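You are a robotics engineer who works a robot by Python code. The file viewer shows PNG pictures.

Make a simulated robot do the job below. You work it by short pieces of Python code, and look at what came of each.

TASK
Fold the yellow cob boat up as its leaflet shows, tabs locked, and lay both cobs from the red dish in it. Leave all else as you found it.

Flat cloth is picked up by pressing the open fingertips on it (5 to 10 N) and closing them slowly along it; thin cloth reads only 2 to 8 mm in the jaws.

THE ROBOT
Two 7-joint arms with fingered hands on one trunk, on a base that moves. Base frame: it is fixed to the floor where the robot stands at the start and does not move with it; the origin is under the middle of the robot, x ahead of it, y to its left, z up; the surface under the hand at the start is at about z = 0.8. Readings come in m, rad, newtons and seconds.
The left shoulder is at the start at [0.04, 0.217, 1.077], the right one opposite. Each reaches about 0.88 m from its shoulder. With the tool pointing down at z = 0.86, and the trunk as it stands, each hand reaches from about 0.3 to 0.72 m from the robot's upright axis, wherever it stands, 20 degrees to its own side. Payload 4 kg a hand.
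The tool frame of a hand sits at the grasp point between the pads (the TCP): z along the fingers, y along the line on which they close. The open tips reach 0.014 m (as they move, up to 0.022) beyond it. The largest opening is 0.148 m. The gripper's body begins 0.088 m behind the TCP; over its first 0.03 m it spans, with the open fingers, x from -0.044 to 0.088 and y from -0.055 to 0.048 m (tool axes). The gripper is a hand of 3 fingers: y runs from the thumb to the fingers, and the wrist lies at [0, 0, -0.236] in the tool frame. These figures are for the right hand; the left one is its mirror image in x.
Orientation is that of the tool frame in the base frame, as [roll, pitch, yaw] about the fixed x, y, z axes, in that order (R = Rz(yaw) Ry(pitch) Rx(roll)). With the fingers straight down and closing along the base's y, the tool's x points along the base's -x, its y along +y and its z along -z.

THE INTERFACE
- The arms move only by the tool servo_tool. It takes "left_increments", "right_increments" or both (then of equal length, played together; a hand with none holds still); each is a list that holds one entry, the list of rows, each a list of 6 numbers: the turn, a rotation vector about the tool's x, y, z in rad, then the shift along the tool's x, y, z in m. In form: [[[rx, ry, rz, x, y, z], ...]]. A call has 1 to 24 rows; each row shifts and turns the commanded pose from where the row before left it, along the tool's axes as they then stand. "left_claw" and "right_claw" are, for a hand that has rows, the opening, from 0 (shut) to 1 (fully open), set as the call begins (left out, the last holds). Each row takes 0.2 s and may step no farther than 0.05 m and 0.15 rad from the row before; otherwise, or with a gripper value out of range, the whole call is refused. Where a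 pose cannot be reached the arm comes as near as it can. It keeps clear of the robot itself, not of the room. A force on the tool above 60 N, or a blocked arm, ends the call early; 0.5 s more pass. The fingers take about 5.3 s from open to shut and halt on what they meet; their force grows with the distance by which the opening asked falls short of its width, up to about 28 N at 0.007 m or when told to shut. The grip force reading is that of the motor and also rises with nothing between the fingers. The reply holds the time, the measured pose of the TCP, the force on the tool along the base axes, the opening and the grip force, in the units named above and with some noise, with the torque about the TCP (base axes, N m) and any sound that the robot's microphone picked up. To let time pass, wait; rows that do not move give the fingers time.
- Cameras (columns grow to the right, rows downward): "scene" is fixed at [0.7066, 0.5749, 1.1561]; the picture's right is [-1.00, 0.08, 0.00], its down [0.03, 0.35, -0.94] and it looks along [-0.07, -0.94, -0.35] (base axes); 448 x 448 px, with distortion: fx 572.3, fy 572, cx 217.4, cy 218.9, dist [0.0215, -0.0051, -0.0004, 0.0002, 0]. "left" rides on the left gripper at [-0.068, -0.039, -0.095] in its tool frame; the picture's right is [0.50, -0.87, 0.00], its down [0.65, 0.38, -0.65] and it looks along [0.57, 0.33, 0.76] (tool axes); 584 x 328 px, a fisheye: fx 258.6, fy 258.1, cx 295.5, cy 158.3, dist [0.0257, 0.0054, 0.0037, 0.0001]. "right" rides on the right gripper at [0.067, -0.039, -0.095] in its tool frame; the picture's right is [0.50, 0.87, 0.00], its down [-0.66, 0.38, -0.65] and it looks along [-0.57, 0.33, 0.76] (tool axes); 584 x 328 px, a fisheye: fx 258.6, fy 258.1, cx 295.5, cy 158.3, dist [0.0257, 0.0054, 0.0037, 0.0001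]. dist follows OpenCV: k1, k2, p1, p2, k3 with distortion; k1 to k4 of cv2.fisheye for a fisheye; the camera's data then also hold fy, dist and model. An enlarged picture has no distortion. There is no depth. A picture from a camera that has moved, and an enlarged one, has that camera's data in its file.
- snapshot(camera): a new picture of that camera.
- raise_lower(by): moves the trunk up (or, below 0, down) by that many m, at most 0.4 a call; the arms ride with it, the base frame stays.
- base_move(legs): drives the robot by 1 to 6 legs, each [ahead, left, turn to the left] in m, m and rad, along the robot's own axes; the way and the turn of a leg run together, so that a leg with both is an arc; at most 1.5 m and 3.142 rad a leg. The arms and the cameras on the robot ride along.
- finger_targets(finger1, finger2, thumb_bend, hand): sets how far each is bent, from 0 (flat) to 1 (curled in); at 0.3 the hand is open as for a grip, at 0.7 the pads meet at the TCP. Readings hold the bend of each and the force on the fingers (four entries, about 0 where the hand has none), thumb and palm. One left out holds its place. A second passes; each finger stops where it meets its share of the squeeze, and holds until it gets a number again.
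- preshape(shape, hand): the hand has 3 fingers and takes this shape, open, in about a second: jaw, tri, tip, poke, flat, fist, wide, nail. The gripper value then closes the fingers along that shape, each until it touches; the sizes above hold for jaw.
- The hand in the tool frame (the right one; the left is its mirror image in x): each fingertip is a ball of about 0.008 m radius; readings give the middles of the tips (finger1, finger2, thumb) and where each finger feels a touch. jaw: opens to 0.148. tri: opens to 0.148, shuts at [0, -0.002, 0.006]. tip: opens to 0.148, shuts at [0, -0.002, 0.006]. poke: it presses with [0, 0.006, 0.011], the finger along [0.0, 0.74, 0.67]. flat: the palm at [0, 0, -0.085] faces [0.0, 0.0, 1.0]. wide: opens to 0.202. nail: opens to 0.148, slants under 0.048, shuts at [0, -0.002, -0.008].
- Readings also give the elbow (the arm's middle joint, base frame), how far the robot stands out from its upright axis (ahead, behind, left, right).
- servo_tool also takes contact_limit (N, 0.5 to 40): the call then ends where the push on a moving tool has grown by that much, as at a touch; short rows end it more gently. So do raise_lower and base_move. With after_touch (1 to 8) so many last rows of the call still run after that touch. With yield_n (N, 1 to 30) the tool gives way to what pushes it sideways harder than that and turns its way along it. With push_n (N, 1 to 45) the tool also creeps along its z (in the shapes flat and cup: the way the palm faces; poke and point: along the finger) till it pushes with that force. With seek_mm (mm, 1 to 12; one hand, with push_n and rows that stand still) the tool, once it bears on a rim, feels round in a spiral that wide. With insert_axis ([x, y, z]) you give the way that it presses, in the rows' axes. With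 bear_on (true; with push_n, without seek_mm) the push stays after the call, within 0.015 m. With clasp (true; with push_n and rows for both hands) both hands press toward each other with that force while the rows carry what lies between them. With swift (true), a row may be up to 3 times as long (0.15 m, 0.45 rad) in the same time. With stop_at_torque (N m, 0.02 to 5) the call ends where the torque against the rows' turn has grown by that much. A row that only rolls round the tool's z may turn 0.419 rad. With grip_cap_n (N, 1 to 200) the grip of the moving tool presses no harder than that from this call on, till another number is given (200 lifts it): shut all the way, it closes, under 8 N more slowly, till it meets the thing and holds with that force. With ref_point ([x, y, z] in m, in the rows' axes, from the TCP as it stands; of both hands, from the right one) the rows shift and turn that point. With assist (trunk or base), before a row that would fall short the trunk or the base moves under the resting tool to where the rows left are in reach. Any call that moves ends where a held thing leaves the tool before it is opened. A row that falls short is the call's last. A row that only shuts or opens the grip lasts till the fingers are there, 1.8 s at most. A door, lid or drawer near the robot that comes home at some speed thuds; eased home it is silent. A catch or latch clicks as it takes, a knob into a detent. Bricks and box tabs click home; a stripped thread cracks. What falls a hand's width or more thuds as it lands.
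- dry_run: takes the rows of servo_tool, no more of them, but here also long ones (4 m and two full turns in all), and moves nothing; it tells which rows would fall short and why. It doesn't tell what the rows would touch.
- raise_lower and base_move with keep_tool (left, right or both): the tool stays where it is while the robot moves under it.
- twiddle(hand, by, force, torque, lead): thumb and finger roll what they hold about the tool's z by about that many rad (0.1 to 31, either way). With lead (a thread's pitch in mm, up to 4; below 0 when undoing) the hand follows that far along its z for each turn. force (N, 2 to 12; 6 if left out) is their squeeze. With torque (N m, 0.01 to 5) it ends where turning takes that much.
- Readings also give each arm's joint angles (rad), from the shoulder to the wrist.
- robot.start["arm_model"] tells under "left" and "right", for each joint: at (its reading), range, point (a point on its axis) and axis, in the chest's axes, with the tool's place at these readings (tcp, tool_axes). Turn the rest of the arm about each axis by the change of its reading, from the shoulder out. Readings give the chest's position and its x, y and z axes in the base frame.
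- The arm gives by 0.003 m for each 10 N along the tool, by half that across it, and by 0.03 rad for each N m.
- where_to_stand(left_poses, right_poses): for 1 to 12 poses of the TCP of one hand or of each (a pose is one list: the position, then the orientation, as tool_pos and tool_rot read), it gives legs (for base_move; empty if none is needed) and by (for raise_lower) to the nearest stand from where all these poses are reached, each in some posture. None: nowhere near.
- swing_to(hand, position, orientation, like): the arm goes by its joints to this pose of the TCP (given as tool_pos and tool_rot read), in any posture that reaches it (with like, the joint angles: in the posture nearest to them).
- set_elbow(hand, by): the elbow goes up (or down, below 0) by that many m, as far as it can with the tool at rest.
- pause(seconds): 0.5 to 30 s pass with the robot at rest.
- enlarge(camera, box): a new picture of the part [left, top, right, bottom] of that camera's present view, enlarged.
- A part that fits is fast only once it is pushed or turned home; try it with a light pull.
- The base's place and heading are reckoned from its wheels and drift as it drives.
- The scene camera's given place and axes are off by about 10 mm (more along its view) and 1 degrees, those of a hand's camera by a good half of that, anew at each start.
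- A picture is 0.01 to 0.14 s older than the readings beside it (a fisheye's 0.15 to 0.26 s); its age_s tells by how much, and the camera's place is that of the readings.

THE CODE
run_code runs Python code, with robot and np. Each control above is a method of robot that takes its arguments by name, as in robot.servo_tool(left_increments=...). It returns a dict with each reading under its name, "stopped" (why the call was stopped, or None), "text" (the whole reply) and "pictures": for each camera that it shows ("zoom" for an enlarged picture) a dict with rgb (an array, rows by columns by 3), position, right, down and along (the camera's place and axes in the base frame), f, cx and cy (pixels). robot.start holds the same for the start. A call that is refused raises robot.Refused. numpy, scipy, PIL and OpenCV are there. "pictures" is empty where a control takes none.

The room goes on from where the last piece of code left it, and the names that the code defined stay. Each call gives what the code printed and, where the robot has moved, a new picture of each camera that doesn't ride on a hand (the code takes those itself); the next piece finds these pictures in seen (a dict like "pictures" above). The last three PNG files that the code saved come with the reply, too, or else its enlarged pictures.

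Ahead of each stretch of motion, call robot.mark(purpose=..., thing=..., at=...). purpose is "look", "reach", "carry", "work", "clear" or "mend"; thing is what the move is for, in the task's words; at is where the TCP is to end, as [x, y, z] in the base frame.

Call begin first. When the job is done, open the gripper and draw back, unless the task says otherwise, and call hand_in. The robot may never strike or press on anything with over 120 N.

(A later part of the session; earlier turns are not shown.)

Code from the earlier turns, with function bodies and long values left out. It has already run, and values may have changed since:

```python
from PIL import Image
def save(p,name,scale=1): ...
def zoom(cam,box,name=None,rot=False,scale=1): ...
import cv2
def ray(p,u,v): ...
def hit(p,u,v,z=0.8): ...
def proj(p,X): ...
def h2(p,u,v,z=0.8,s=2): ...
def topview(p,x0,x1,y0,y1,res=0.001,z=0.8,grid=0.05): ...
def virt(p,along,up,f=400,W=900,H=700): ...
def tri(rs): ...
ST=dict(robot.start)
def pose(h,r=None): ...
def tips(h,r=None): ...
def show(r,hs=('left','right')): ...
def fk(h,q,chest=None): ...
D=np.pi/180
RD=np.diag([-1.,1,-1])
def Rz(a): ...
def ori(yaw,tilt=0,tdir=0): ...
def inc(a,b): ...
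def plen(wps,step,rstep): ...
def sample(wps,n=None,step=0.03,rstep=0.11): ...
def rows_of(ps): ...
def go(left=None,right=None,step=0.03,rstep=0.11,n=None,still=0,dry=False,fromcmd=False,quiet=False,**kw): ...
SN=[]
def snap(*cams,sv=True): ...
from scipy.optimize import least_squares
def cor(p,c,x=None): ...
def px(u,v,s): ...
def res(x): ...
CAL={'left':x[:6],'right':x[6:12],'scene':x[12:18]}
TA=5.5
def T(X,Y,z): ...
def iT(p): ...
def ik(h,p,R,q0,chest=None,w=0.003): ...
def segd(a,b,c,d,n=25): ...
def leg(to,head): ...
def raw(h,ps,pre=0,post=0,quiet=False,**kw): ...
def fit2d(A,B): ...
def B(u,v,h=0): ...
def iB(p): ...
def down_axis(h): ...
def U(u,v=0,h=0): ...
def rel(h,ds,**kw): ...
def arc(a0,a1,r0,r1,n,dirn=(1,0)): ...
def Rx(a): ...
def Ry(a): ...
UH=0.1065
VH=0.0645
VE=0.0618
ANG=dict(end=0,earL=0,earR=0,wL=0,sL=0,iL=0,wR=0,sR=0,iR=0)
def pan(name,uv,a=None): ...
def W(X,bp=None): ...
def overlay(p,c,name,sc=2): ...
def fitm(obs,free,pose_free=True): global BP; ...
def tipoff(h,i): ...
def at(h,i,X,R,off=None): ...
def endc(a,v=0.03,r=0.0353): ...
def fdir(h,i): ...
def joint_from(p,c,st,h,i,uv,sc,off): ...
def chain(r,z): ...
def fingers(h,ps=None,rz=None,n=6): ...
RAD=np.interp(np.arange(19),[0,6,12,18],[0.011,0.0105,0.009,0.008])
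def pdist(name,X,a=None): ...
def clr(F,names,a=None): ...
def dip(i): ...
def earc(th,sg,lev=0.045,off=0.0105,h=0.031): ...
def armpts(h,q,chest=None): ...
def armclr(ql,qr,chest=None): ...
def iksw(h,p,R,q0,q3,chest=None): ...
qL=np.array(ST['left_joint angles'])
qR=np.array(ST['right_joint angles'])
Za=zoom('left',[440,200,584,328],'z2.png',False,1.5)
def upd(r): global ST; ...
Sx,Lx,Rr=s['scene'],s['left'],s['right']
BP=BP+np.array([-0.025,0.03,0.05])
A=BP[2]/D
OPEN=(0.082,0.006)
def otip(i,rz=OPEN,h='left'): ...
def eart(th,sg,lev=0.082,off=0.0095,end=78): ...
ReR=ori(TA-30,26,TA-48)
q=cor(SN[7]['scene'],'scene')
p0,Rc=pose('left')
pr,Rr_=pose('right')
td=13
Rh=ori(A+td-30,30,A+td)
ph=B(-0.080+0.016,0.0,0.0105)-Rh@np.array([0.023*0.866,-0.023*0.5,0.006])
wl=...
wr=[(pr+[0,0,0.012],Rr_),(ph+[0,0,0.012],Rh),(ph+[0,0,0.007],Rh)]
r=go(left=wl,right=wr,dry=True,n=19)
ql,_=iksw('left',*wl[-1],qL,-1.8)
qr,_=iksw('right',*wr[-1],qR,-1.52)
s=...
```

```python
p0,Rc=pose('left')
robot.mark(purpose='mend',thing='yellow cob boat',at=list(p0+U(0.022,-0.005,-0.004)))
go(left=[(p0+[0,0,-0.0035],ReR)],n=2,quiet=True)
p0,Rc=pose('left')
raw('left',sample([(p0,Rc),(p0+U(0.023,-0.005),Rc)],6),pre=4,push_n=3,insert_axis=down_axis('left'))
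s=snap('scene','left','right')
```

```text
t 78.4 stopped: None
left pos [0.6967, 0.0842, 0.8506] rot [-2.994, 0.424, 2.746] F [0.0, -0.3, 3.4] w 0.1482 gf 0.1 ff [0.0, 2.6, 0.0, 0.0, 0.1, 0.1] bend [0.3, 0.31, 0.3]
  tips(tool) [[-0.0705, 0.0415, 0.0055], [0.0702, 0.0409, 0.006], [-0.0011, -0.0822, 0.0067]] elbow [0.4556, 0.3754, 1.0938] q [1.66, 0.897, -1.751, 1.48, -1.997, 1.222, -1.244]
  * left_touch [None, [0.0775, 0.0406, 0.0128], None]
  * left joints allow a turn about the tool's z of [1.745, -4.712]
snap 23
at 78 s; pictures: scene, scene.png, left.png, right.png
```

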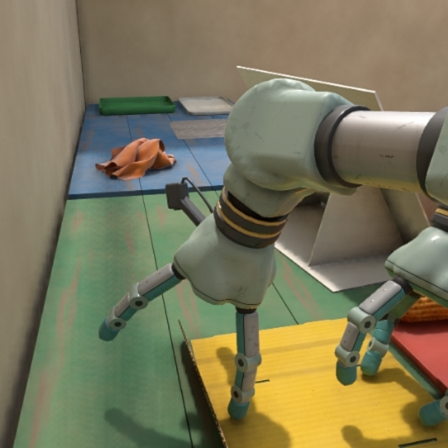

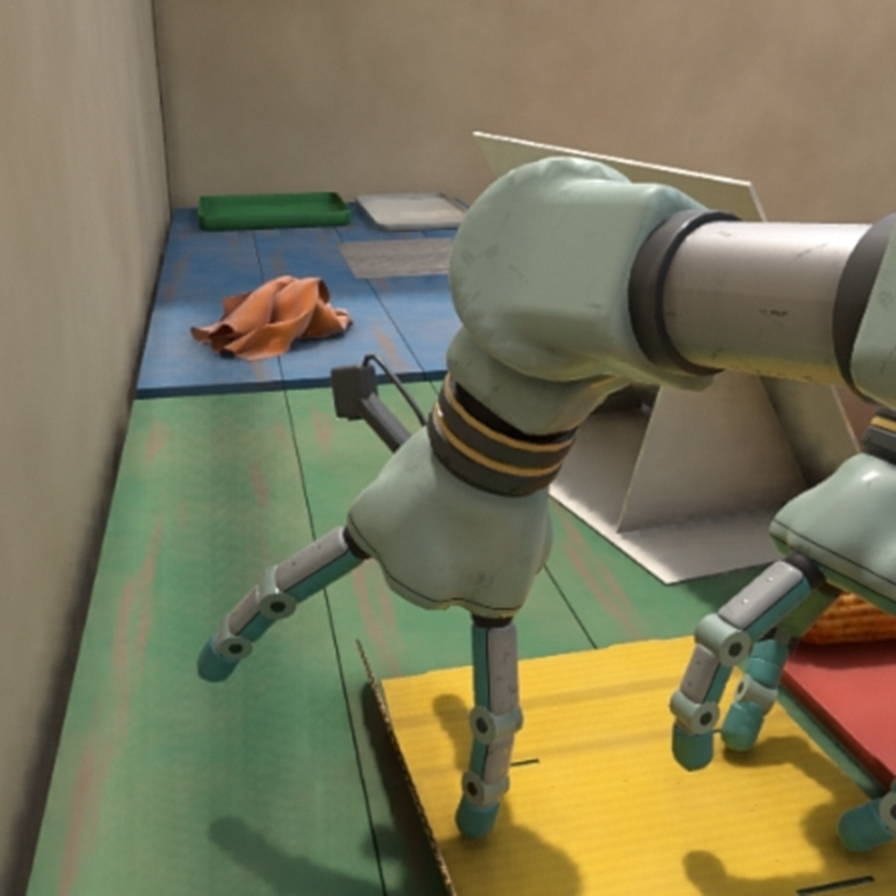

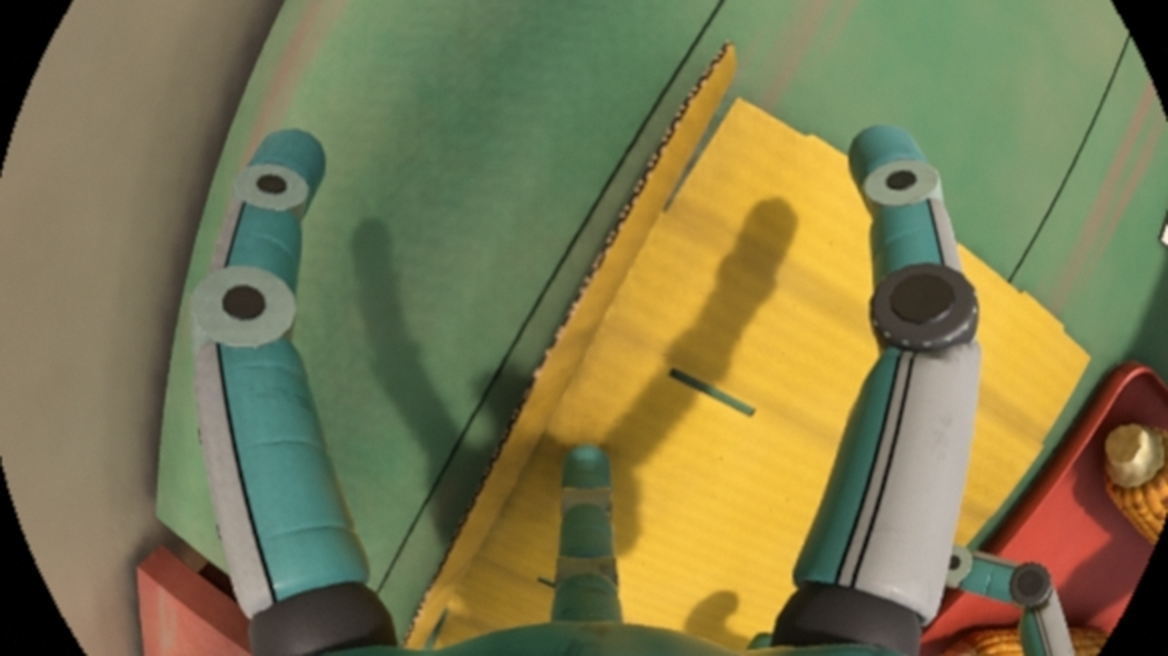

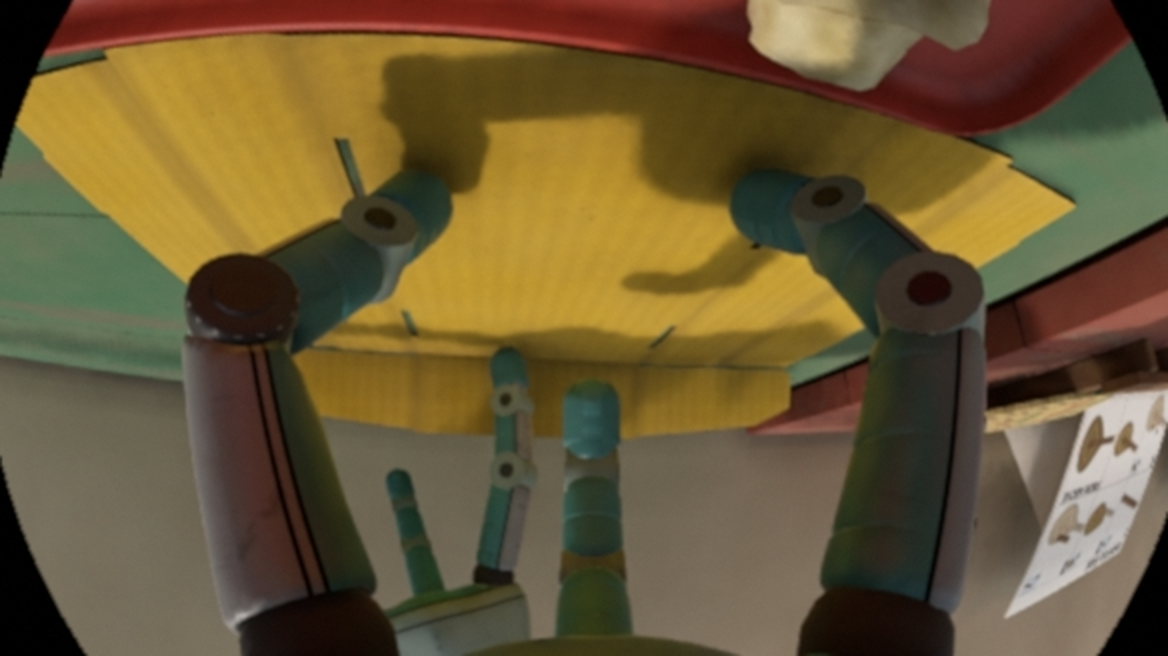

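```python
Sx,Lx,Rr=s['scene'],s['left'],s['right']
fitm([('scene',Sx,2,(539,761),'base',(.0383,-.0593)),('scene',Sx,2,(873,880),'base',(-.075,.0593)),('scene',Sx,2,(796,891),'base',(-.0383,.0593)),('scene',Sx,2,(383,679),'base',(.1005,-.1555)),
('left',Lx,2,(671,372),'base',(.075,-.0593)),('left',Lx,2,(754,413),'base',(.0383,-.0593)),('left',Lx,2,(739,98),'base',(.1005,-.1555)),('left',Lx,2,(1090,355),'base',(-.1005,-.1555)),
('left',Lx,2,(538,372),'end',(.1495,-VE))],['end'])
BP15=np.r_[T(0.6028,0.0558,0)[:2],5.06*D];R15=SN[15]['right']
ob=[(Rr,uv,W(pan(k,f))[0]) for uv,k,f in[((341,140),'base',(-.075,-.0593)),((405,313),'base',(.0383,-.0593)),((414,334),'base',(.075,-.0593)),((674,326),'base',(.0383,.0593)),((652,347),'base',(.075,.0593)),((1075,206),'base',(-.1005,.1555)),((1010,158),'base',(-UH,.108)),((103,52),'base',(-UH,-.108))]]
ob+=[(R15,uv,W(pan('base',f),BP15)[0]) for uv,f in[((314,131),(-.075,-.0593)),((337,208),(-.0383,-.0593)),((379,329),(.075,-.0593)),((637,328),(.0383,.0593)),((615,348),(.075,.0593)),((1039,218),(-.1005,.1555)),((722,254),(-.0383,.0593))]]
tr=tips('right');ob+=[(Rr,(765,205),tr[0]),(Rr,(591,406),tr[1]),(Rr,(419,204),tr[2])]
def f(x):
    o=list(x[:3]/0.005)+list(x[3:]/0.01)
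    for p,uv,X in ob:
        q=cor(p,'right',x);d=X-q['position'];o+=list(np.cross(d,ray(q,*px(*uv,2)))/(0.0005+0.004*np.linalg.norm(d)))
    return o
so=least_squares(f,CAL['right'],x_scale=0.001);CAL['right']=so.x;print(so.x,np.abs(so.fun).max())
A=BP[2]/D
print('wall near corners',iT(B(-UH,-.108)),iT(B(-UH,.0645)),iB(tips('right')))
p0,Rc=pose('left')
e0=eart(-8,-1)+[0,0,0.002]
wl=[(p0+U(-0.002,0,0.048),ReR),at('left',1,(0.128,-0.12,0.056),ReR,otip(1)),at('left',1,e0,ReR,otip(1))]
sw=[at('left',1,eart(t,-1,lev=l),ReR,otip(1)) for t,l in zip(np.linspace(8,126,8),[.082,.082,.082,.08,.078,.075,.072,.07])]
r=go(left=wl+sw,dry=True,n=24)
ql,_=iksw('left',*wl[-1],qL,-1.8);print(ql,armclr(ql,ST['right_joint angles']),iT(W(fingers('left',wl[-1],OPEN).reshape(-1,3)))[:,0].max())
overlay(Rr,'right','z1.png')
```

```text
BP [0.5815 0.0883 0.8012] 9.87 {'end': 76.9, 'earL': 0, 'earR': 0, 'wL': 0, 'sL': 0, 'iL': 0, 'wR': 0, 'sR': 0, 'iR': 0} res mm [0.8 1.5 2.5 2.9 1.1 1.1 1.  1.  5.8]
[-0.0031  0.0002 -0.0049  0.0054  0.0064  0.0051] 1.608539620772127
wall near corners [ 0.4836 -0.0275  0.8012] [0.4704 0.1445 0.8012] [[-0.0769  0.0393  0.0123]
 [-0.0094  0.01    0.0472]
 [-0.0629 -0.0404  0.0115]]
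every row is in reach
left fingertips at the last pose, as now bent (base frame): [[0.742, 0.074, 0.888], [0.625, 0.123, 0.829], [0.629, -0.01, 0.875]]
[ 1.6419  0.4662 -1.8     0.8473 -1.7694  1.1926 -1.4758] (0.036, 0.208) 0.8348176309999962
at 78 s; pictures: scene, z1.png
```

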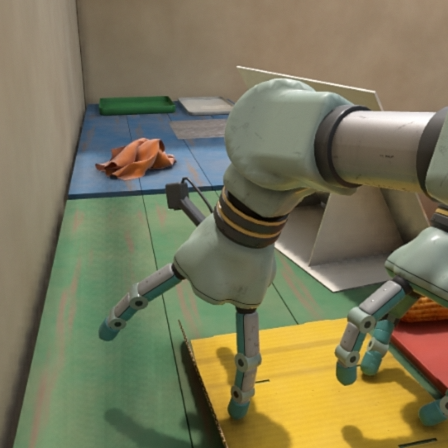

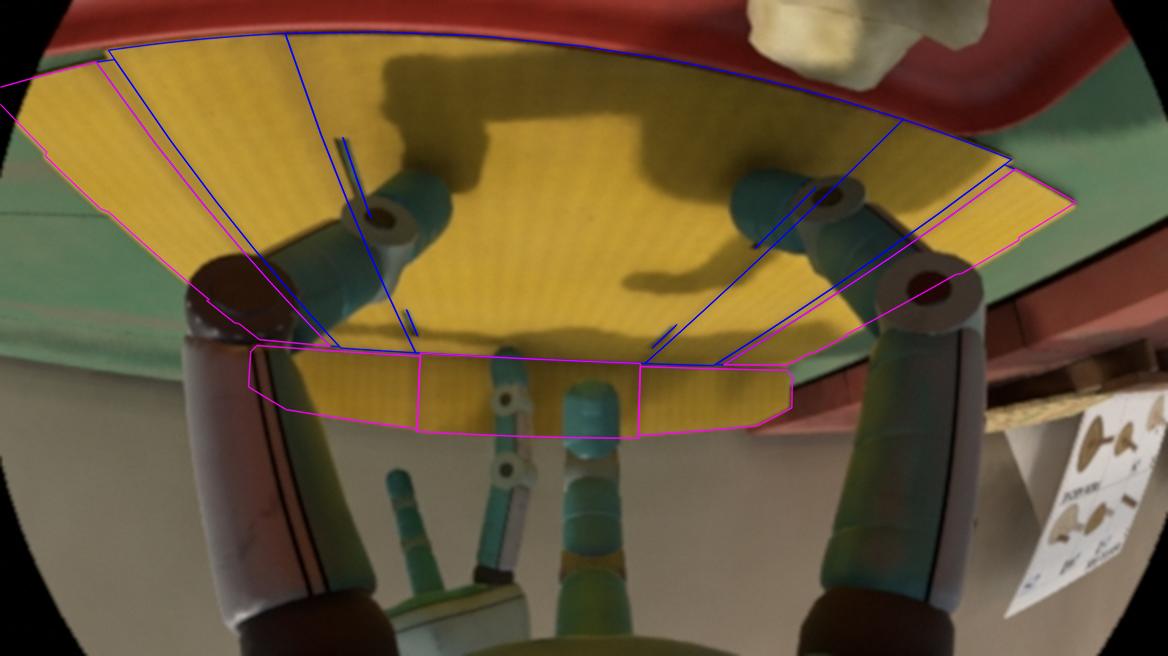

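```python
pr,Rr_=pose('right')
robot.mark(purpose='reach',thing='yellow cob boat',at=list(wl[-1][0]))
go(left=wl,right=[(pr+U(-0.002,0.008,0.0),Rh)],step=0.02)
robot.mark(purpose='work',thing='yellow cob boat',at=list(sw[-1][0]))
raw('right',None,pre=5,push_n=15,bear_on=True,insert_axis=down_axis('right'))
print(iB(tips('left')),iB(tips('right')))
go(left=sw[:3],step=0.014,contact_limit=4,fromcmd=True)
s=snap('scene','left','right',sv=False);ANG['earR']=45
overlay(s['scene'],'scene','z1.png');overlay(s['left'],'left','z2.png');overlay(s['right'],'right','z3.png')
```

```text
t 81.2 stopped: None
left pos [0.7644, -0.0317, 0.8553] rot [-2.99, 0.431, 2.745] F [0.1, -0.5, 0.4] w 0.1482 gf 0.1 ff [0.1, 0.0, 0.0, 0.0, 0.0, 0.0] bend [0.3, 0.3, 0.3]
  tips(tool) [[-0.0705, 0.0415, 0.0055], [0.0712, 0.0404, 0.0061], [-0.0011, -0.0822, 0.0067]] elbow [0.474, 0.2251, 1.0864] q [1.607, 0.473, -1.693, 0.841, -1.868, 1.241, -1.497]
right pos [0.5146, 0.1445, 0.8293] rot [2.86, 0.446, 2.918] F [-0.5, -0.4, 1.0] w 0.0768 gf 0.0 ff [0.0, 0.0, 0.0, 0.0, 0.0, 0.0] bend [0.49, 0.49, 0.49]
  tips(tool) [[0.0403, 0.0225, 0.0056], [-0.041, 0.0226, 0.0058], [0.0008, -0.0476, 0.0063]] elbow [0.2738, -0.1478, 1.0303] q [1.424, -0.349, -1.541, 1.34, -2.574, 1.518, 2.553]
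  * left joints allow a turn about the tool's z of [1.396, -4.712]
  * right joints allow a turn about the tool's z of [0.698, -5.934]
t 82.6 stopped: None
right pos [0.5154, 0.1439, 0.8274] rot [2.866, 0.455, 2.924] F [-1.1, -1.5, 17.2] w 0.0762 gf 0.1 ff [5.9, 0.0, 0.0, 0.0, 10.6, 0.1] bend [0.5, 0.49, 0.5]
  tips(tool) [[0.0391, 0.0237, 0.0062], [-0.041, 0.0226, 0.0058], [0.0002, -0.0457, 0.0056]] elbow [0.2738, -0.1462, 1.0293] q [1.421, -0.351, -1.546, 1.335, -2.58, 1.513, 2.546]
  * left_mean force [-0.05, 0.05, -0.05]
  * right_mean force [-0.6, -1.86, 12.35]
  * right_still pressing with 15
  * right_touch [[0.0417, 0.0203, 0.0155], None, [0.0045, -0.0497, 0.0143]]
  * right joints allow a turn about the tool's z of [0.698, -5.934]
[[ 0.2389 -0.2116  0.0744]
 [ 0.13   -0.1435  0.0146]
 [ 0.1138 -0.2771  0.061 ]] [[-0.0775  0.0458  0.0095]
 [-0.0114  0.0174  0.0447]
 [-0.0632 -0.0325  0.0101]]
t 85.9 stopped: None
left pos [0.6938, -0.0327, 0.8688] rot [-2.994, 0.435, 2.745] F [0.1, -1.0, 0.1] w 0.1482 gf 0.1 ff [0.1, 0.3, 0.0, 0.0, 0.0, 0.0] bend [0.3, 0.3, 0.3]
  tips(tool) [[-0.0705, 0.0415, 0.0055], [0.0712, 0.0404, 0.0061], [-0.0011, -0.0822, 0.0067]] elbow [0.4726, 0.2776, 1.1044] q [1.674, 0.621, -1.74, 1.309, -2.012, 1.258, -1.145]
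  * right_still pressing with 15
  * right_touch [[0.0431, 0.0185, 0.0155], None, [0.0051, -0.0503, 0.0139]]
  * left joints allow a turn about the tool's z of [1.92, -4.538]
snap 24
at 86 s; pictures: scene, z1.png, z2.png, z3.png
```

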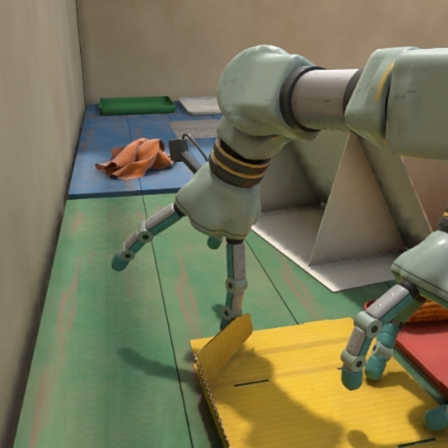

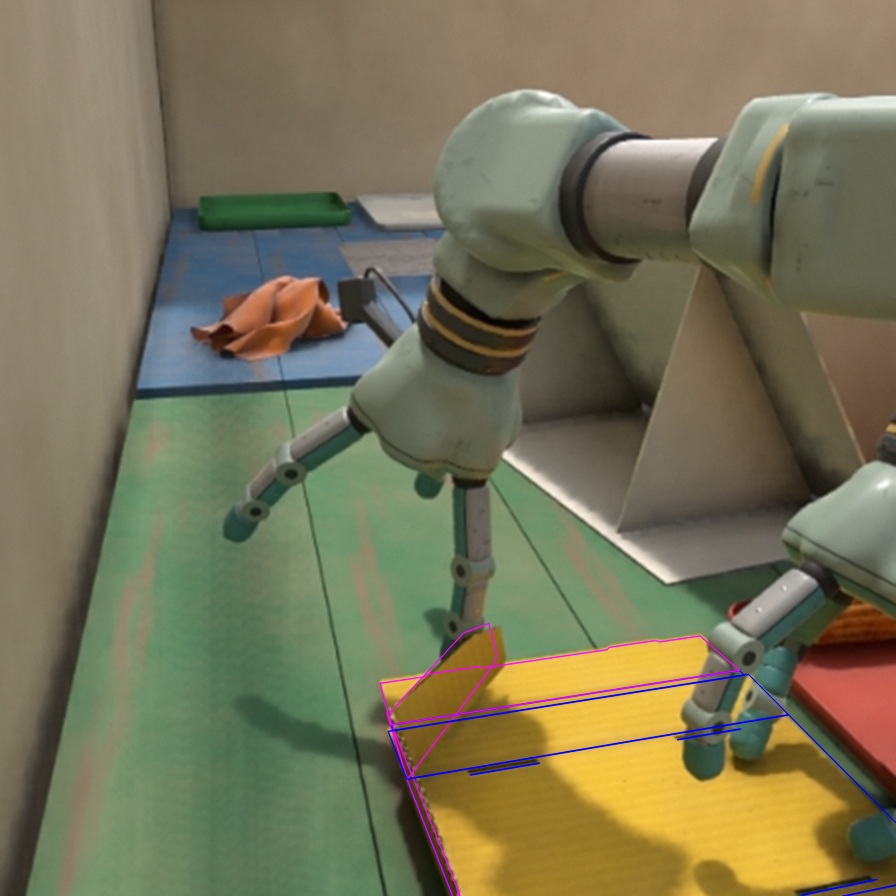

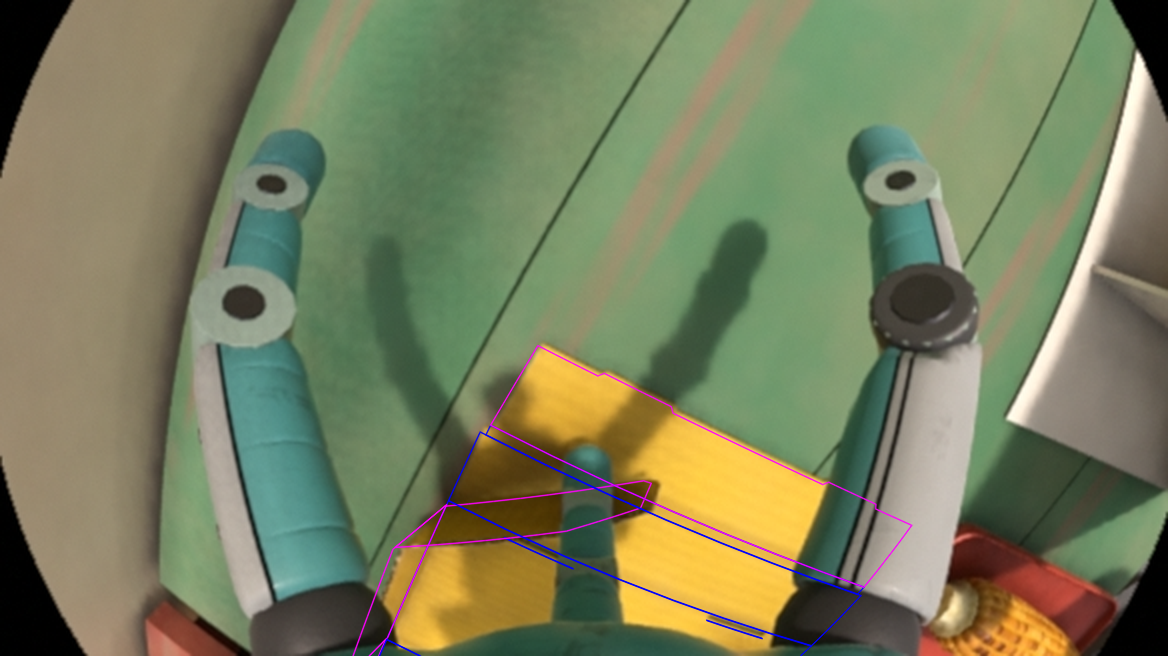

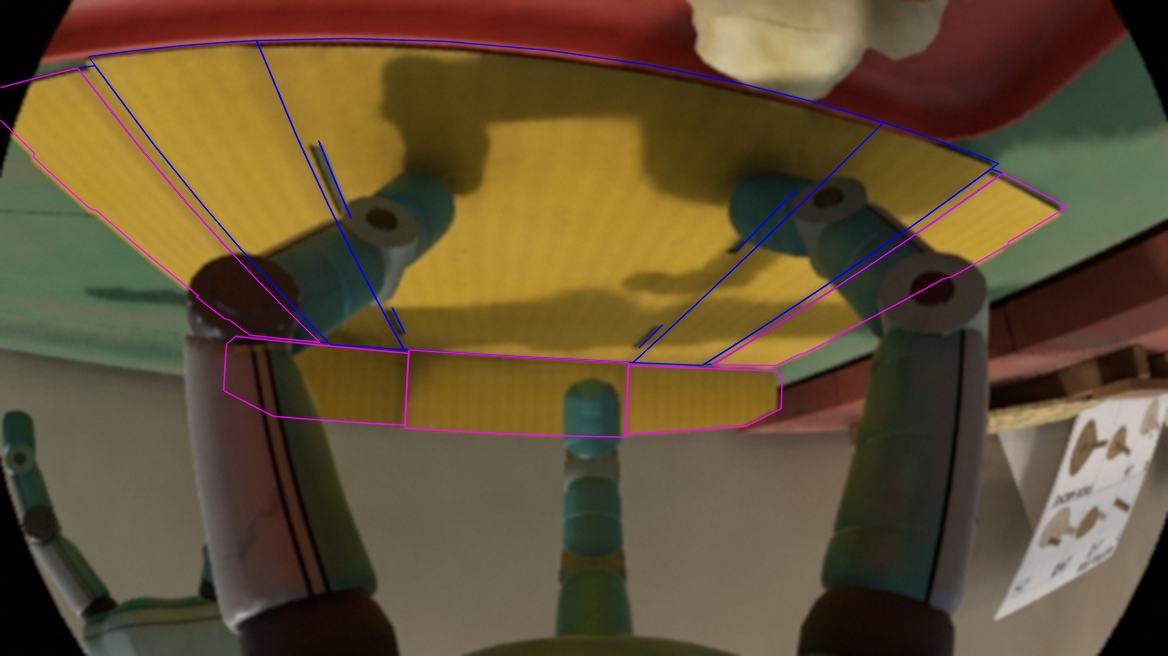

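```python
go(left=sw[3:],step=0.014,still=2,fromcmd=True)
s=snap('scene','left','right',sv=False);ANG['earR']=126;overlay(s['scene'],'scene','z1.png')
wl=[at('left',1,X,ReR,otip(1)) for X in[eart(100,-1,lev=.072)+[0,0,.003],eart(74,-1,lev=.072)+[0,0,.012],eart(70,-1,lev=.07)+[0,0,.040],(0.085,0.04,0.068),(0.128,0.125,0.056),eart(-9,1)+[0,0,0.002]]]
robot.mark(purpose='reach',thing='yellow cob boat',at=list(wl[-1][0]))
go(left=wl,step=0.022,fromcmd=True)
s=snap('scene','left','right',sv=False);ANG['earR']=77
overlay(s['scene'],'scene','z2.png');overlay(s['left'],'left','z3.png')
```

```text
t 87.9 stopped: None
left pos [0.6644, 0.0653, 0.8709] rot [-2.992, 0.433, 2.745] F [0.5, 0.0, -0.2] w 0.1482 gf 0.0 ff [0.0, 0.1, 0.0, 0.1, 0.1, 0.1] bend [0.3, 0.3, 0.3]
  tips(tool) [[-0.0705, 0.0415, 0.0055], [0.0712, 0.0404, 0.0061], [-0.0011, -0.0822, 0.0067]] elbow [0.4481, 0.3836, 1.1037] q [1.712, 0.908, -1.761, 1.632, -2.059, 1.267, -1.108]
  * left_mean force [0.04, 0.3, 0.16]
  * right_mean force [-0.91, -0.52, 15.4]
  * right_still pressing with 15
  * right_touch [[0.0426, 0.0197, 0.0143], None, [0.0046, -0.0503, 0.0138]]
  * left joints allow a turn about the tool's z of [1.92, -4.712]
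snap 25
t 92.0 stopped: None
left pos [0.7156, 0.2447, 0.8541] rot [-2.992, 0.433, 2.745] F [0.7, -0.3, -0.3] w 0.1482 gf 0.0 ff [0.0, 0.1, 0.0, 0.0, 0.0, 0.1] bend [0.3, 0.3, 0.3]
  tips(tool) [[-0.0705, 0.0415, 0.0055], [0.0712, 0.0404, 0.0061], [-0.0011, -0.0822, 0.0067]] elbow [0.4003, 0.4687, 1.0901] q [1.695, 1.18, -1.778, 1.408, -1.819, 1.21, -1.651]
  * right_still pressing with 15
  * right_touch [[0.043, 0.019, 0.0153], None, [0.0054, -0.0501, 0.0136]]
  * left joints allow a turn about the tool's z of [1.222, -4.712]
snap 26
at 92 s; pictures: scene, z1.png, z2.png, z3.png
```

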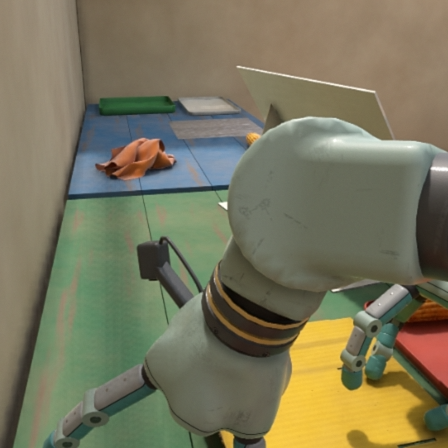

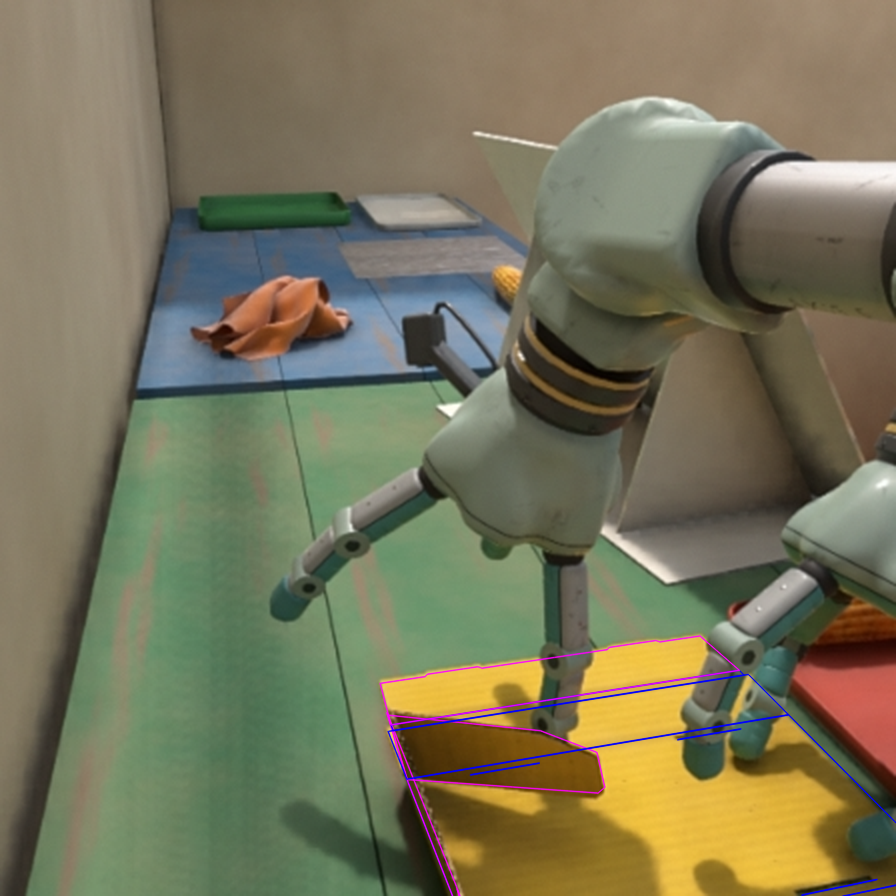

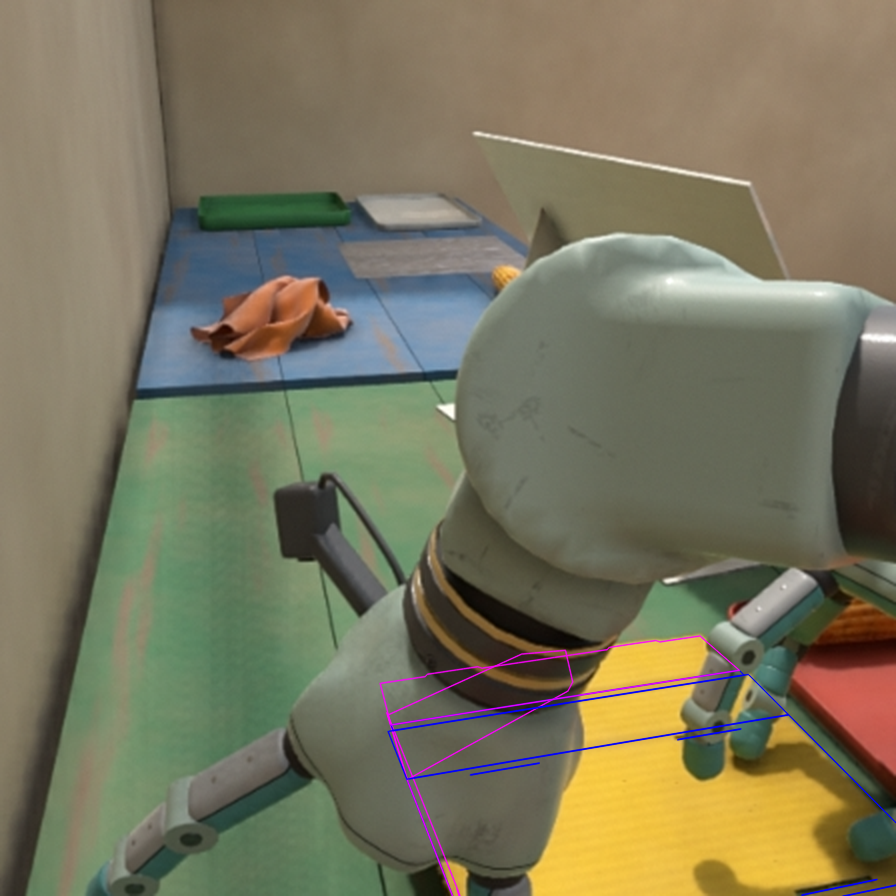

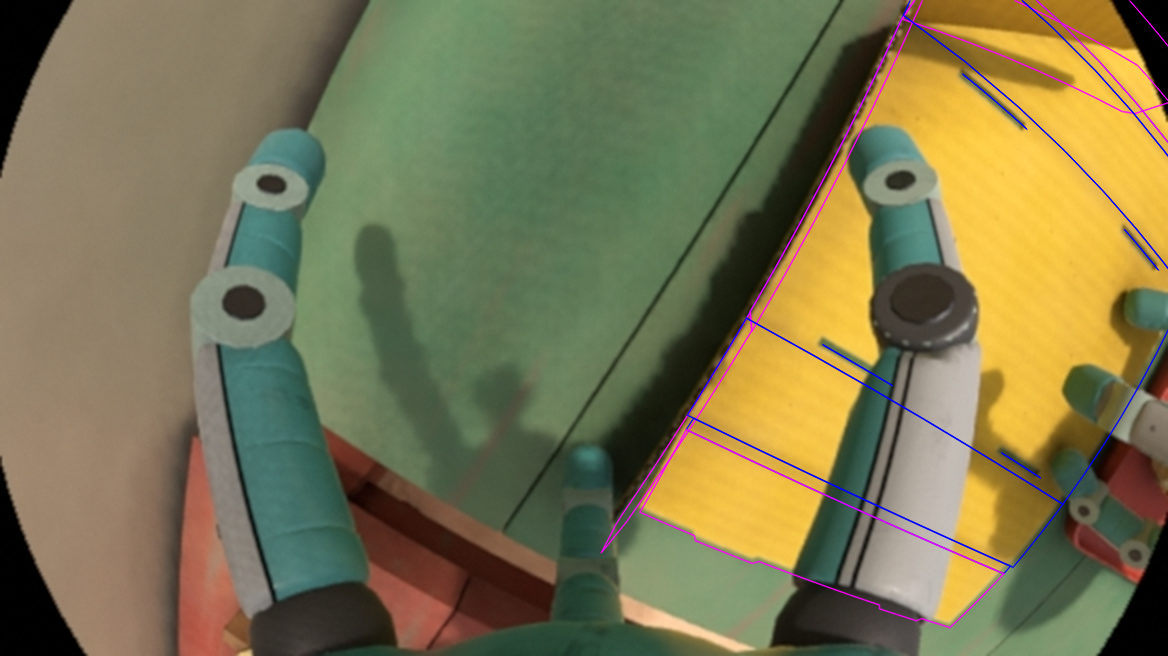

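```python
fitm([('left',s['left'],2,(1050,37),'earR',[(.1083,-.07),(.1083,-.16)]),('left',s['left'],2,(1120,48),'earR',[(.1083,-.07),(.1083,-.16)])],['earR'],False)
sw=[at('left',1,eart(t,1,lev=l),ReR,otip(1)) for t,l in zip(np.linspace(8,140,9),[.082,.082,.082,.08,.078,.075,.072,.07,.07])]
for ps in sw[::2]:
    F=fingers('left',ps,OPEN);ql,_=iksw('left',*ps,qL,-1.78)
    print(clr(F,['end','earR']),round(np.min(np.linalg.norm(F.reshape(-1,1,3)-fingers('right').reshape(1,-1,3),axis=-1)),3),armclr(ql,ST['right_joint angles']))
robot.mark(purpose='work',thing='yellow cob boat',at=list(sw[-1][0]))
r=go(left=sw[:3],step=0.014,contact_limit=4,fromcmd=True)
if not r['stopped'] and ST['left_finger forces'][1]<0.8:
    go(left=sw[3:],step=0.014,still=2,fromcmd=True)
s=snap('scene','left','right',sv=False);ANG['earL']=140
overlay(s['scene'],'scene','z1.png');overlay(s['left'],'left','z2.png');overlay(s['right'],'right','z3.png')
```

```text
BP [0.5815 0.0883 0.8012] 9.87 {'end': 76.9, 'earL': 0, 'earR': 61.7, 'wL': 0, 'sL': 0, 'iL': 0, 'wR': 0, 'sR': 0, 'iR': 0} res mm [0.5 0.3]
{'end': [92.2, 73.8, 25.4], 'earR': [164.7, 198.0, 73.1]} 0.102 (0.144, 0.397)
{'end': [61.1, 74.8, 68.1], 'earR': [133.7, 189.5, 81.3]} 0.062 (0.101, 0.359)
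{'end': [48.1, 71.4, 93.4], 'earR': [95.1, 162.8, 61.6]} 0.054 (0.064, 0.314)
{'end': [48.3, 64.6, 94.8], 'earR': [64.1, 124.7, 30.8]} 0.058 (0.053, 0.28)
{'end': [57.6, 45.3, 91.0], 'earR': [59.5, 84.2, 19.7]} 0.066 (0.069, 0.261)
t 95.3 stopped: None
left pos [0.6507, 0.2226, 0.8665] rot [-2.994, 0.433, 2.745] F [0.3, 0.6, -0.7] w 0.1482 gf 0.0 ff [0.0, 0.3, 0.0, 0.0, 0.1, 0.1] bend [0.3, 0.3, 0.3]
  tips(tool) [[-0.0705, 0.0415, 0.0055], [0.0712, 0.0404, 0.0061], [-0.0011, -0.0822, 0.0067]] elbow [0.3813, 0.4953, 1.091] q [1.738, 1.279, -1.772, 1.744, -1.979, 1.264, -1.398]
  * right_still pressing with 15
  * right_touch [[0.0428, 0.0194, 0.0147], None, [0.0056, -0.0504, 0.0138]]
  * left joints allow a turn about the tool's z of [1.571, -4.363]
t 97.7 stopped: None
left pos [0.6629, 0.1082, 0.8686] rot [-2.991, 0.43, 2.742] F [0.2, 0.0, -0.7] w 0.1482 gf 0.0 ff [0.1, 0.3, 0.0, 0.0, 0.0, 0.1] bend [0.3, 0.3, 0.3]
  tips(tool) [[-0.0705, 0.0415, 0.0055], [0.0712, 0.0404, 0.0061], [-0.0011, -0.0822, 0.0067]] elbow [0.4355, 0.4134, 1.103] q [1.712, 1.007, -1.761, 1.66, -2.037, 1.262, -1.185]
  * left_mean force [0.03, -0.09, 0.07]
  * right_mean force [0.4, -1.19, 16.16]
  * right_still pressing with 15
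  * right_touch [[0.0437, 0.0195, 0.0151], None, [0.0052, -0.0493, 0.0137]]
  * left joints allow a turn about the tool's z of [1.92, -4.712]
snap 27
at 98 s; pictures: scene, z1.png, z2.png, z3.png
```

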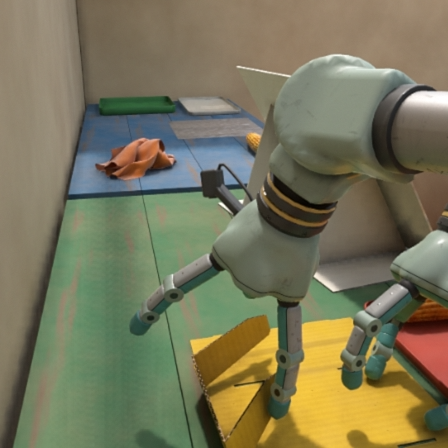

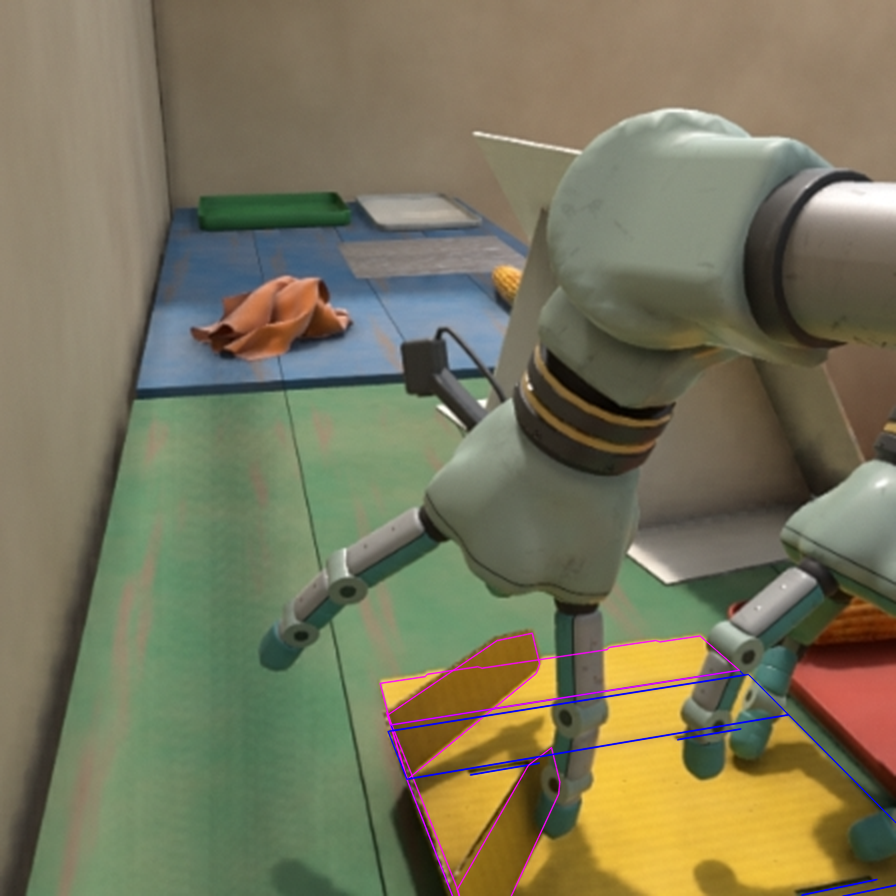

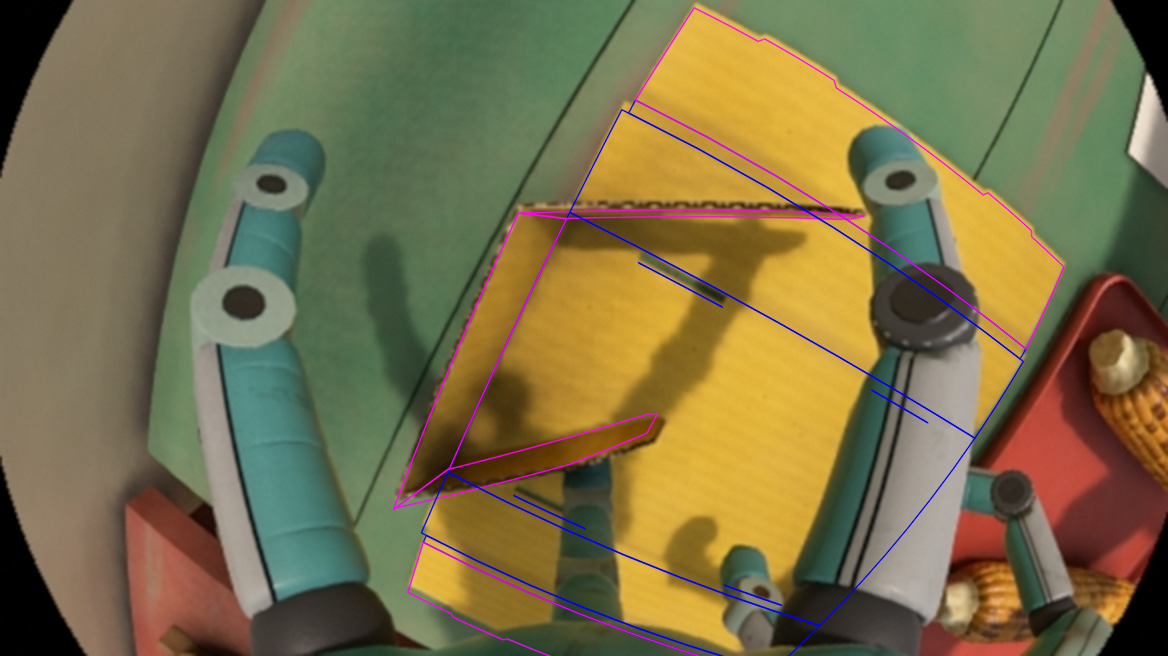

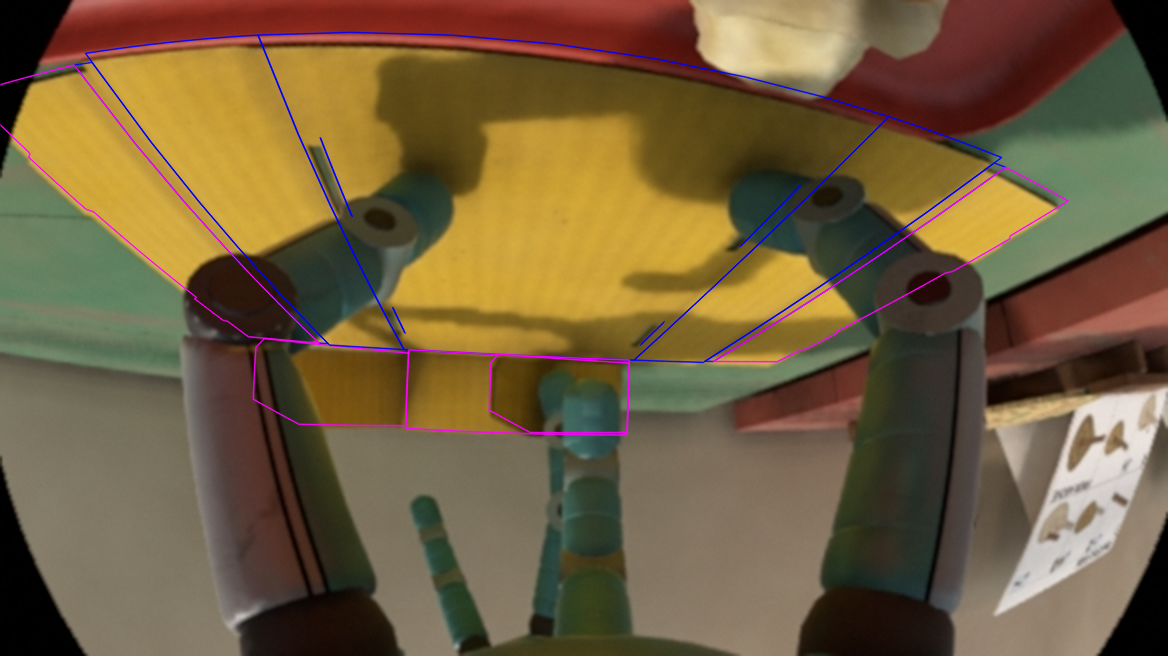

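```python
from scipy.optimize import minimize
SEG=np.array([0.0435,0.0055,0.0425])
def chain2(x):
    a=np.cumsum(x)*D;return np.vstack([[VH,-0.00075],[VH,-0.00075]+np.cumsum(np.c_[np.cos(a),np.sin(a)]*SEG[:,None],0)])
def gaps(x,C,r):
    Pn=chain2(x);a=Pn[:-1];e=Pn[1:]-a
    t=np.clip(((C[:,None]-a)*e).sum(-1)/SEG**2,0,1);d=np.linalg.norm(C[:,None]-(a+t[...,None]*e),axis=-1)
    j=d.argmin(1);ii=np.arange(len(C));sarc=np.r_[0,np.cumsum(SEG)][j]+t[ii,j]*SEG[j]
    return d[ii,j]-r-0.00075,sarc,Pn
def sim(Fs,sg,x,x0,mu=0.6,k=np.array([1,1,1.])*0.0018,rng=65,pr=3):
    x=np.array(x,float);x0=np.array(x0,float);KC=8000.;N=None;out=[];r=np.tile(RAD,3)
    for n,F in enumerate(Fs):
        X=F.reshape(-1,3);C=np.c_[sg*X[:,1],X[:,2]];C[np.abs(X[:,0])>0.112]=1
        def E(y):
            g,sa,Pn=gaps(y,C,r)
            e=0.5*(k*(y-x0)**2).sum()*D+0.5*KC*(np.minimum(g,0)**2).sum()+0.5*KC*(np.minimum(Pn[1:,1]+0.00075,0)**2).sum()+0.5*0.1*D*max(y[0]-91.5,0)**2
            if N is not None: e+=(mu*N*np.sqrt((sa-sp)**2+0.0002**2)).sum()
            return e*1000
        x=minimize(E,x,method='L-BFGS-B',bounds=[(v-12,v+12) for v in x]).x
        g,sp,Pn=gaps(x,C,r);N=-KC*np.minimum(g,0);x0=np.maximum(x0,x-rng);out.append((x.copy(),C,Pn))
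        if pr and (n%pr==0 or n==len(Fs)-1): print(n,np.round(x),'sum',round(x.sum()),[(int(i//19),int(i%19),round(float(N[i]),1),int(sp[i]*1000)) for i in np.where(N>0.05)[0]])
    return out,x0
def draw2(out,name,cols=5,n=15):
    idx=np.linspace(0,len(out)-1,n).round().astype(int);ims=[]
    for i in idx:
        im=np.full((300,320,3),255,np.uint8);f=lambda p:(int(40+p[0]*1600),int(280-p[1]*1600));x,C,Pn=out[i]
        for j,c in enumerate(C): cv2.circle(im,f(c),int(RAD[j%19]*1600),[(220,0,0),(0,160,0),(0,0,220)][j//19],1)
        cv2.polylines(im,[np.array([f((-0.02,0))]+[f(p) for p in Pn])],False,(0,0,0),2);cv2.putText(im,'%d %s'%(i,np.round(x)),(5,15),0,.45,(0,0,0),1);ims.append(im)
    Image.fromarray(np.vstack([np.hstack(ims[i:i+cols]) for i in range(0,n,cols)])).save(name)
NAIL=(0.031,-0.0085)
def oside(sg,dyaw,roll,pitch):
    """two fingers outside (finger1 far); dyaw>0 swings finger1 outward, roll>0 leans the wrist outward, pitch>0 lowers finger1"""
    return Rz(BP[2])@Ry(pitch*D)@Rx(-sg*roll*D)@Rz(((0 if sg>0 else -60)+sg*dyaw)*D)@RD
def nailcorner(i,sg):
    e=fdir('left',i);lat=np.cross(e,[0,0,1.]);c=[otip(i,NAIL)-0.004*e+[0,0,0.008]+s_*0.003*lat for s_ in(1,-1)]
    R=oside(sg,0,0,0);return min(c,key=lambda x:sg*(Rz(-BP[2])@R@x)[1])
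def edge(a,sg,u,r=0.0453): return np.array([u,sg*(0.1102+r*np.cos(a*D)),-0.00075+r*np.sin(a*D)+0.001*np.sin(a*D)])
sg=1;un=-0.014;ni=1;nc=nailcorner(ni,sg)
keys=[(0,8,7,-4),(25,8,7,2),(45,8,7,13),(55,5,7,23),(57,-1,7,26)]
kp=[at('left',ni,edge(a,sg,un),oside(sg,dy,ro,pi),nc) for a,dy,ro,pi in keys]
for (a,*_),ps in zip(keys,kp):
    F=fingers('left',ps,NAIL);print(a,F[:,18].round(4).tolist(),(F[...,2]-RAD).min(1).round(4),clr(F,['iL','earL'],dict(ANG,earL=75,sL=a/2,iL=a/2)))
Rk=kp[-1][1];c0_=fingers('left',kp[-1],NAIL)[0,18]
def rz_(a,r,u): return np.array([u,sg*(VH+r*np.cos(a*D)),r*np.sin(a*D)])
Rk2=oside(sg,6,7,31)
rp=[kp[-1]]+[at('left',0,X,Rk2,otip(0,NAIL)) for X in[c0_+[0,-sg*.002,-.003],rz_(15,.068,c0_[0]),rz_(35,.066,c0_[0]),rz_(55,.065,c0_[0]+.003),rz_(75,.064,c0_[0]+.006),rz_(99,.063,c0_[0]+.008)]]
ps=sample(rp,50,0.003,0.03);Fs=[fingers('left',p,NAIL) for p in ps]
for mu in(0.3,1.0):
    o,x0=sim(Fs,sg,[8,17,16],[0,0,0],mu,pr=5)
draw2(o,'z1.png')
print([round(float(np.min(np.linalg.norm(F.reshape(-1,1,3)-fingers('right').reshape(1,-1,3),axis=-1))),3) for F in Fs[::7]])
```

```text
0 [[0.036, 0.1681, 0.0093], [-0.0171, 0.1607, 0.0065], [0.0155, 0.1187, 0.0139]] [ 0.0013 -0.0015  0.0059] {'iL': [6.7, 0.2, 5.9], 'earL': [75.4, 71.7, -5.9]}
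25 [[0.0368, 0.1639, 0.0236], [-0.0163, 0.1565, 0.0263], [0.0169, 0.1145, 0.0303]] [0.0156 0.0183 0.0223] {'iL': [3.2, 0.4, 17.7], 'earL': [70.2, 64.7, -4.1]}
45 [[0.0368, 0.1549, 0.027], [-0.0148, 0.1475, 0.0398], [0.0185, 0.1055, 0.0374]] [0.019  0.0318 0.0294] {'iL': [3.9, 0.5, 22.0], 'earL': [61.2, 56.7, -9.5]}
55 [[0.0357, 0.1462, 0.0235], [-0.0133, 0.1415, 0.0449], [0.0172, 0.0979, 0.0378]] [0.0149 0.0369 0.0298] {'iL': [6.2, 0.3, 24.1], 'earL': [52.8, 51.3, -8.5]}
57 [[0.0358, 0.1395, 0.0221], [-0.0125, 0.1404, 0.0455], [0.0134, 0.0938, 0.0393]] [0.0122 0.0375 0.0313] {'iL': [2.7, 0.1, 27.5], 'earL': [46.5, 50.0, -7.6]}
0 [16.  9.  8.] sum 34 [(0, 8, 0.2, 91), (0, 9, 0.3, 91)]
5 [17.  7.  6.] sum 30 [(0, 18, 0.4, 75)]
10 [32. 17. 14.] sum 63 [(1, 13, 0.1, 90), (1, 14, 0.1, 87), (1, 15, 0.1, 84), (1, 16, 0.2, 81), (1, 17, 0.2, 78), (1, 18, 0.2, 75)]
15 [39. 18. 15.] sum 72 [(1, 18, 0.9, 78)]
20 [37. 13.  9.] sum 59 [(0, 18, 1.1, 64)]
25 [50.  9.  4.] sum 63 [(0, 18, 2.4, 63), (1, 16, 0.7, 91)]
30 [63.  4. -3.] sum 64 [(0, 18, 4.2, 64), (1, 16, 1.2, 91), (1, 17, 0.6, 90)]
35 [ 77.  -2. -11.] sum 65 [(0, 18, 6.3, 65), (1, 16, 1.2, 91), (1, 17, 1.9, 91)]
40 [75. 21. 14.] sum 110 [(0, 18, 2.3, 61)]
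45 [86. 22. 15.] sum 123 [(0, 18, 2.7, 60)]
50 [92. 30. 22.] sum 143 [(0, 18, 2.5, 62)]
0 [16.  9.  8.] sum 34 [(0, 8, 0.2, 91), (0, 9, 0.3, 91)]
5 [17.  7.  6.] sum 30 [(0, 18, 0.5, 75)]
10 [28. 22. 18.] sum 68 [(1, 18, 1.7, 76)]
15 [27. 12. 10.] sum 49 [(0, 5, 0.3, 91), (0, 18, 0.5, 64)]
20 [37. 13.  9.] sum 59 [(0, 18, 1.1, 64)]
25 [50.  9.  4.] sum 63 [(0, 18, 2.4, 63), (1, 16, 0.8, 91)]
30 [63.  4. -3.] sum 64 [(0, 18, 4.4, 64), (1, 16, 1.3, 91), (1, 17, 0.7, 90)]
35 [ 77.  -1. -10.] sum 66 [(0, 18, 8.0, 65), (1, 16, 1.8, 91), (1, 17, 2.3, 91)]
40 [ 90.  -5. -16.] sum 68 [(0, 18, 13.2, 66), (1, 17, 5.2, 91), (1, 18, 2.5, 90)]
45 [ 99.  14. -40.] sum 72 [(0, 17, 7.9, 66), (0, 18, 23.7, 66), (1, 16, 0.6, 91), (1, 17, 7.6, 91), (1, 18, 5.6, 91)]
50 [ 93.  49. -10.] sum 131 [(0, 18, 4.3, 63)]
[0.063, 0.064, 0.055, 0.051, 0.048, 0.044, 0.042, 0.038]
at 98 s; pictures: z1.png
```

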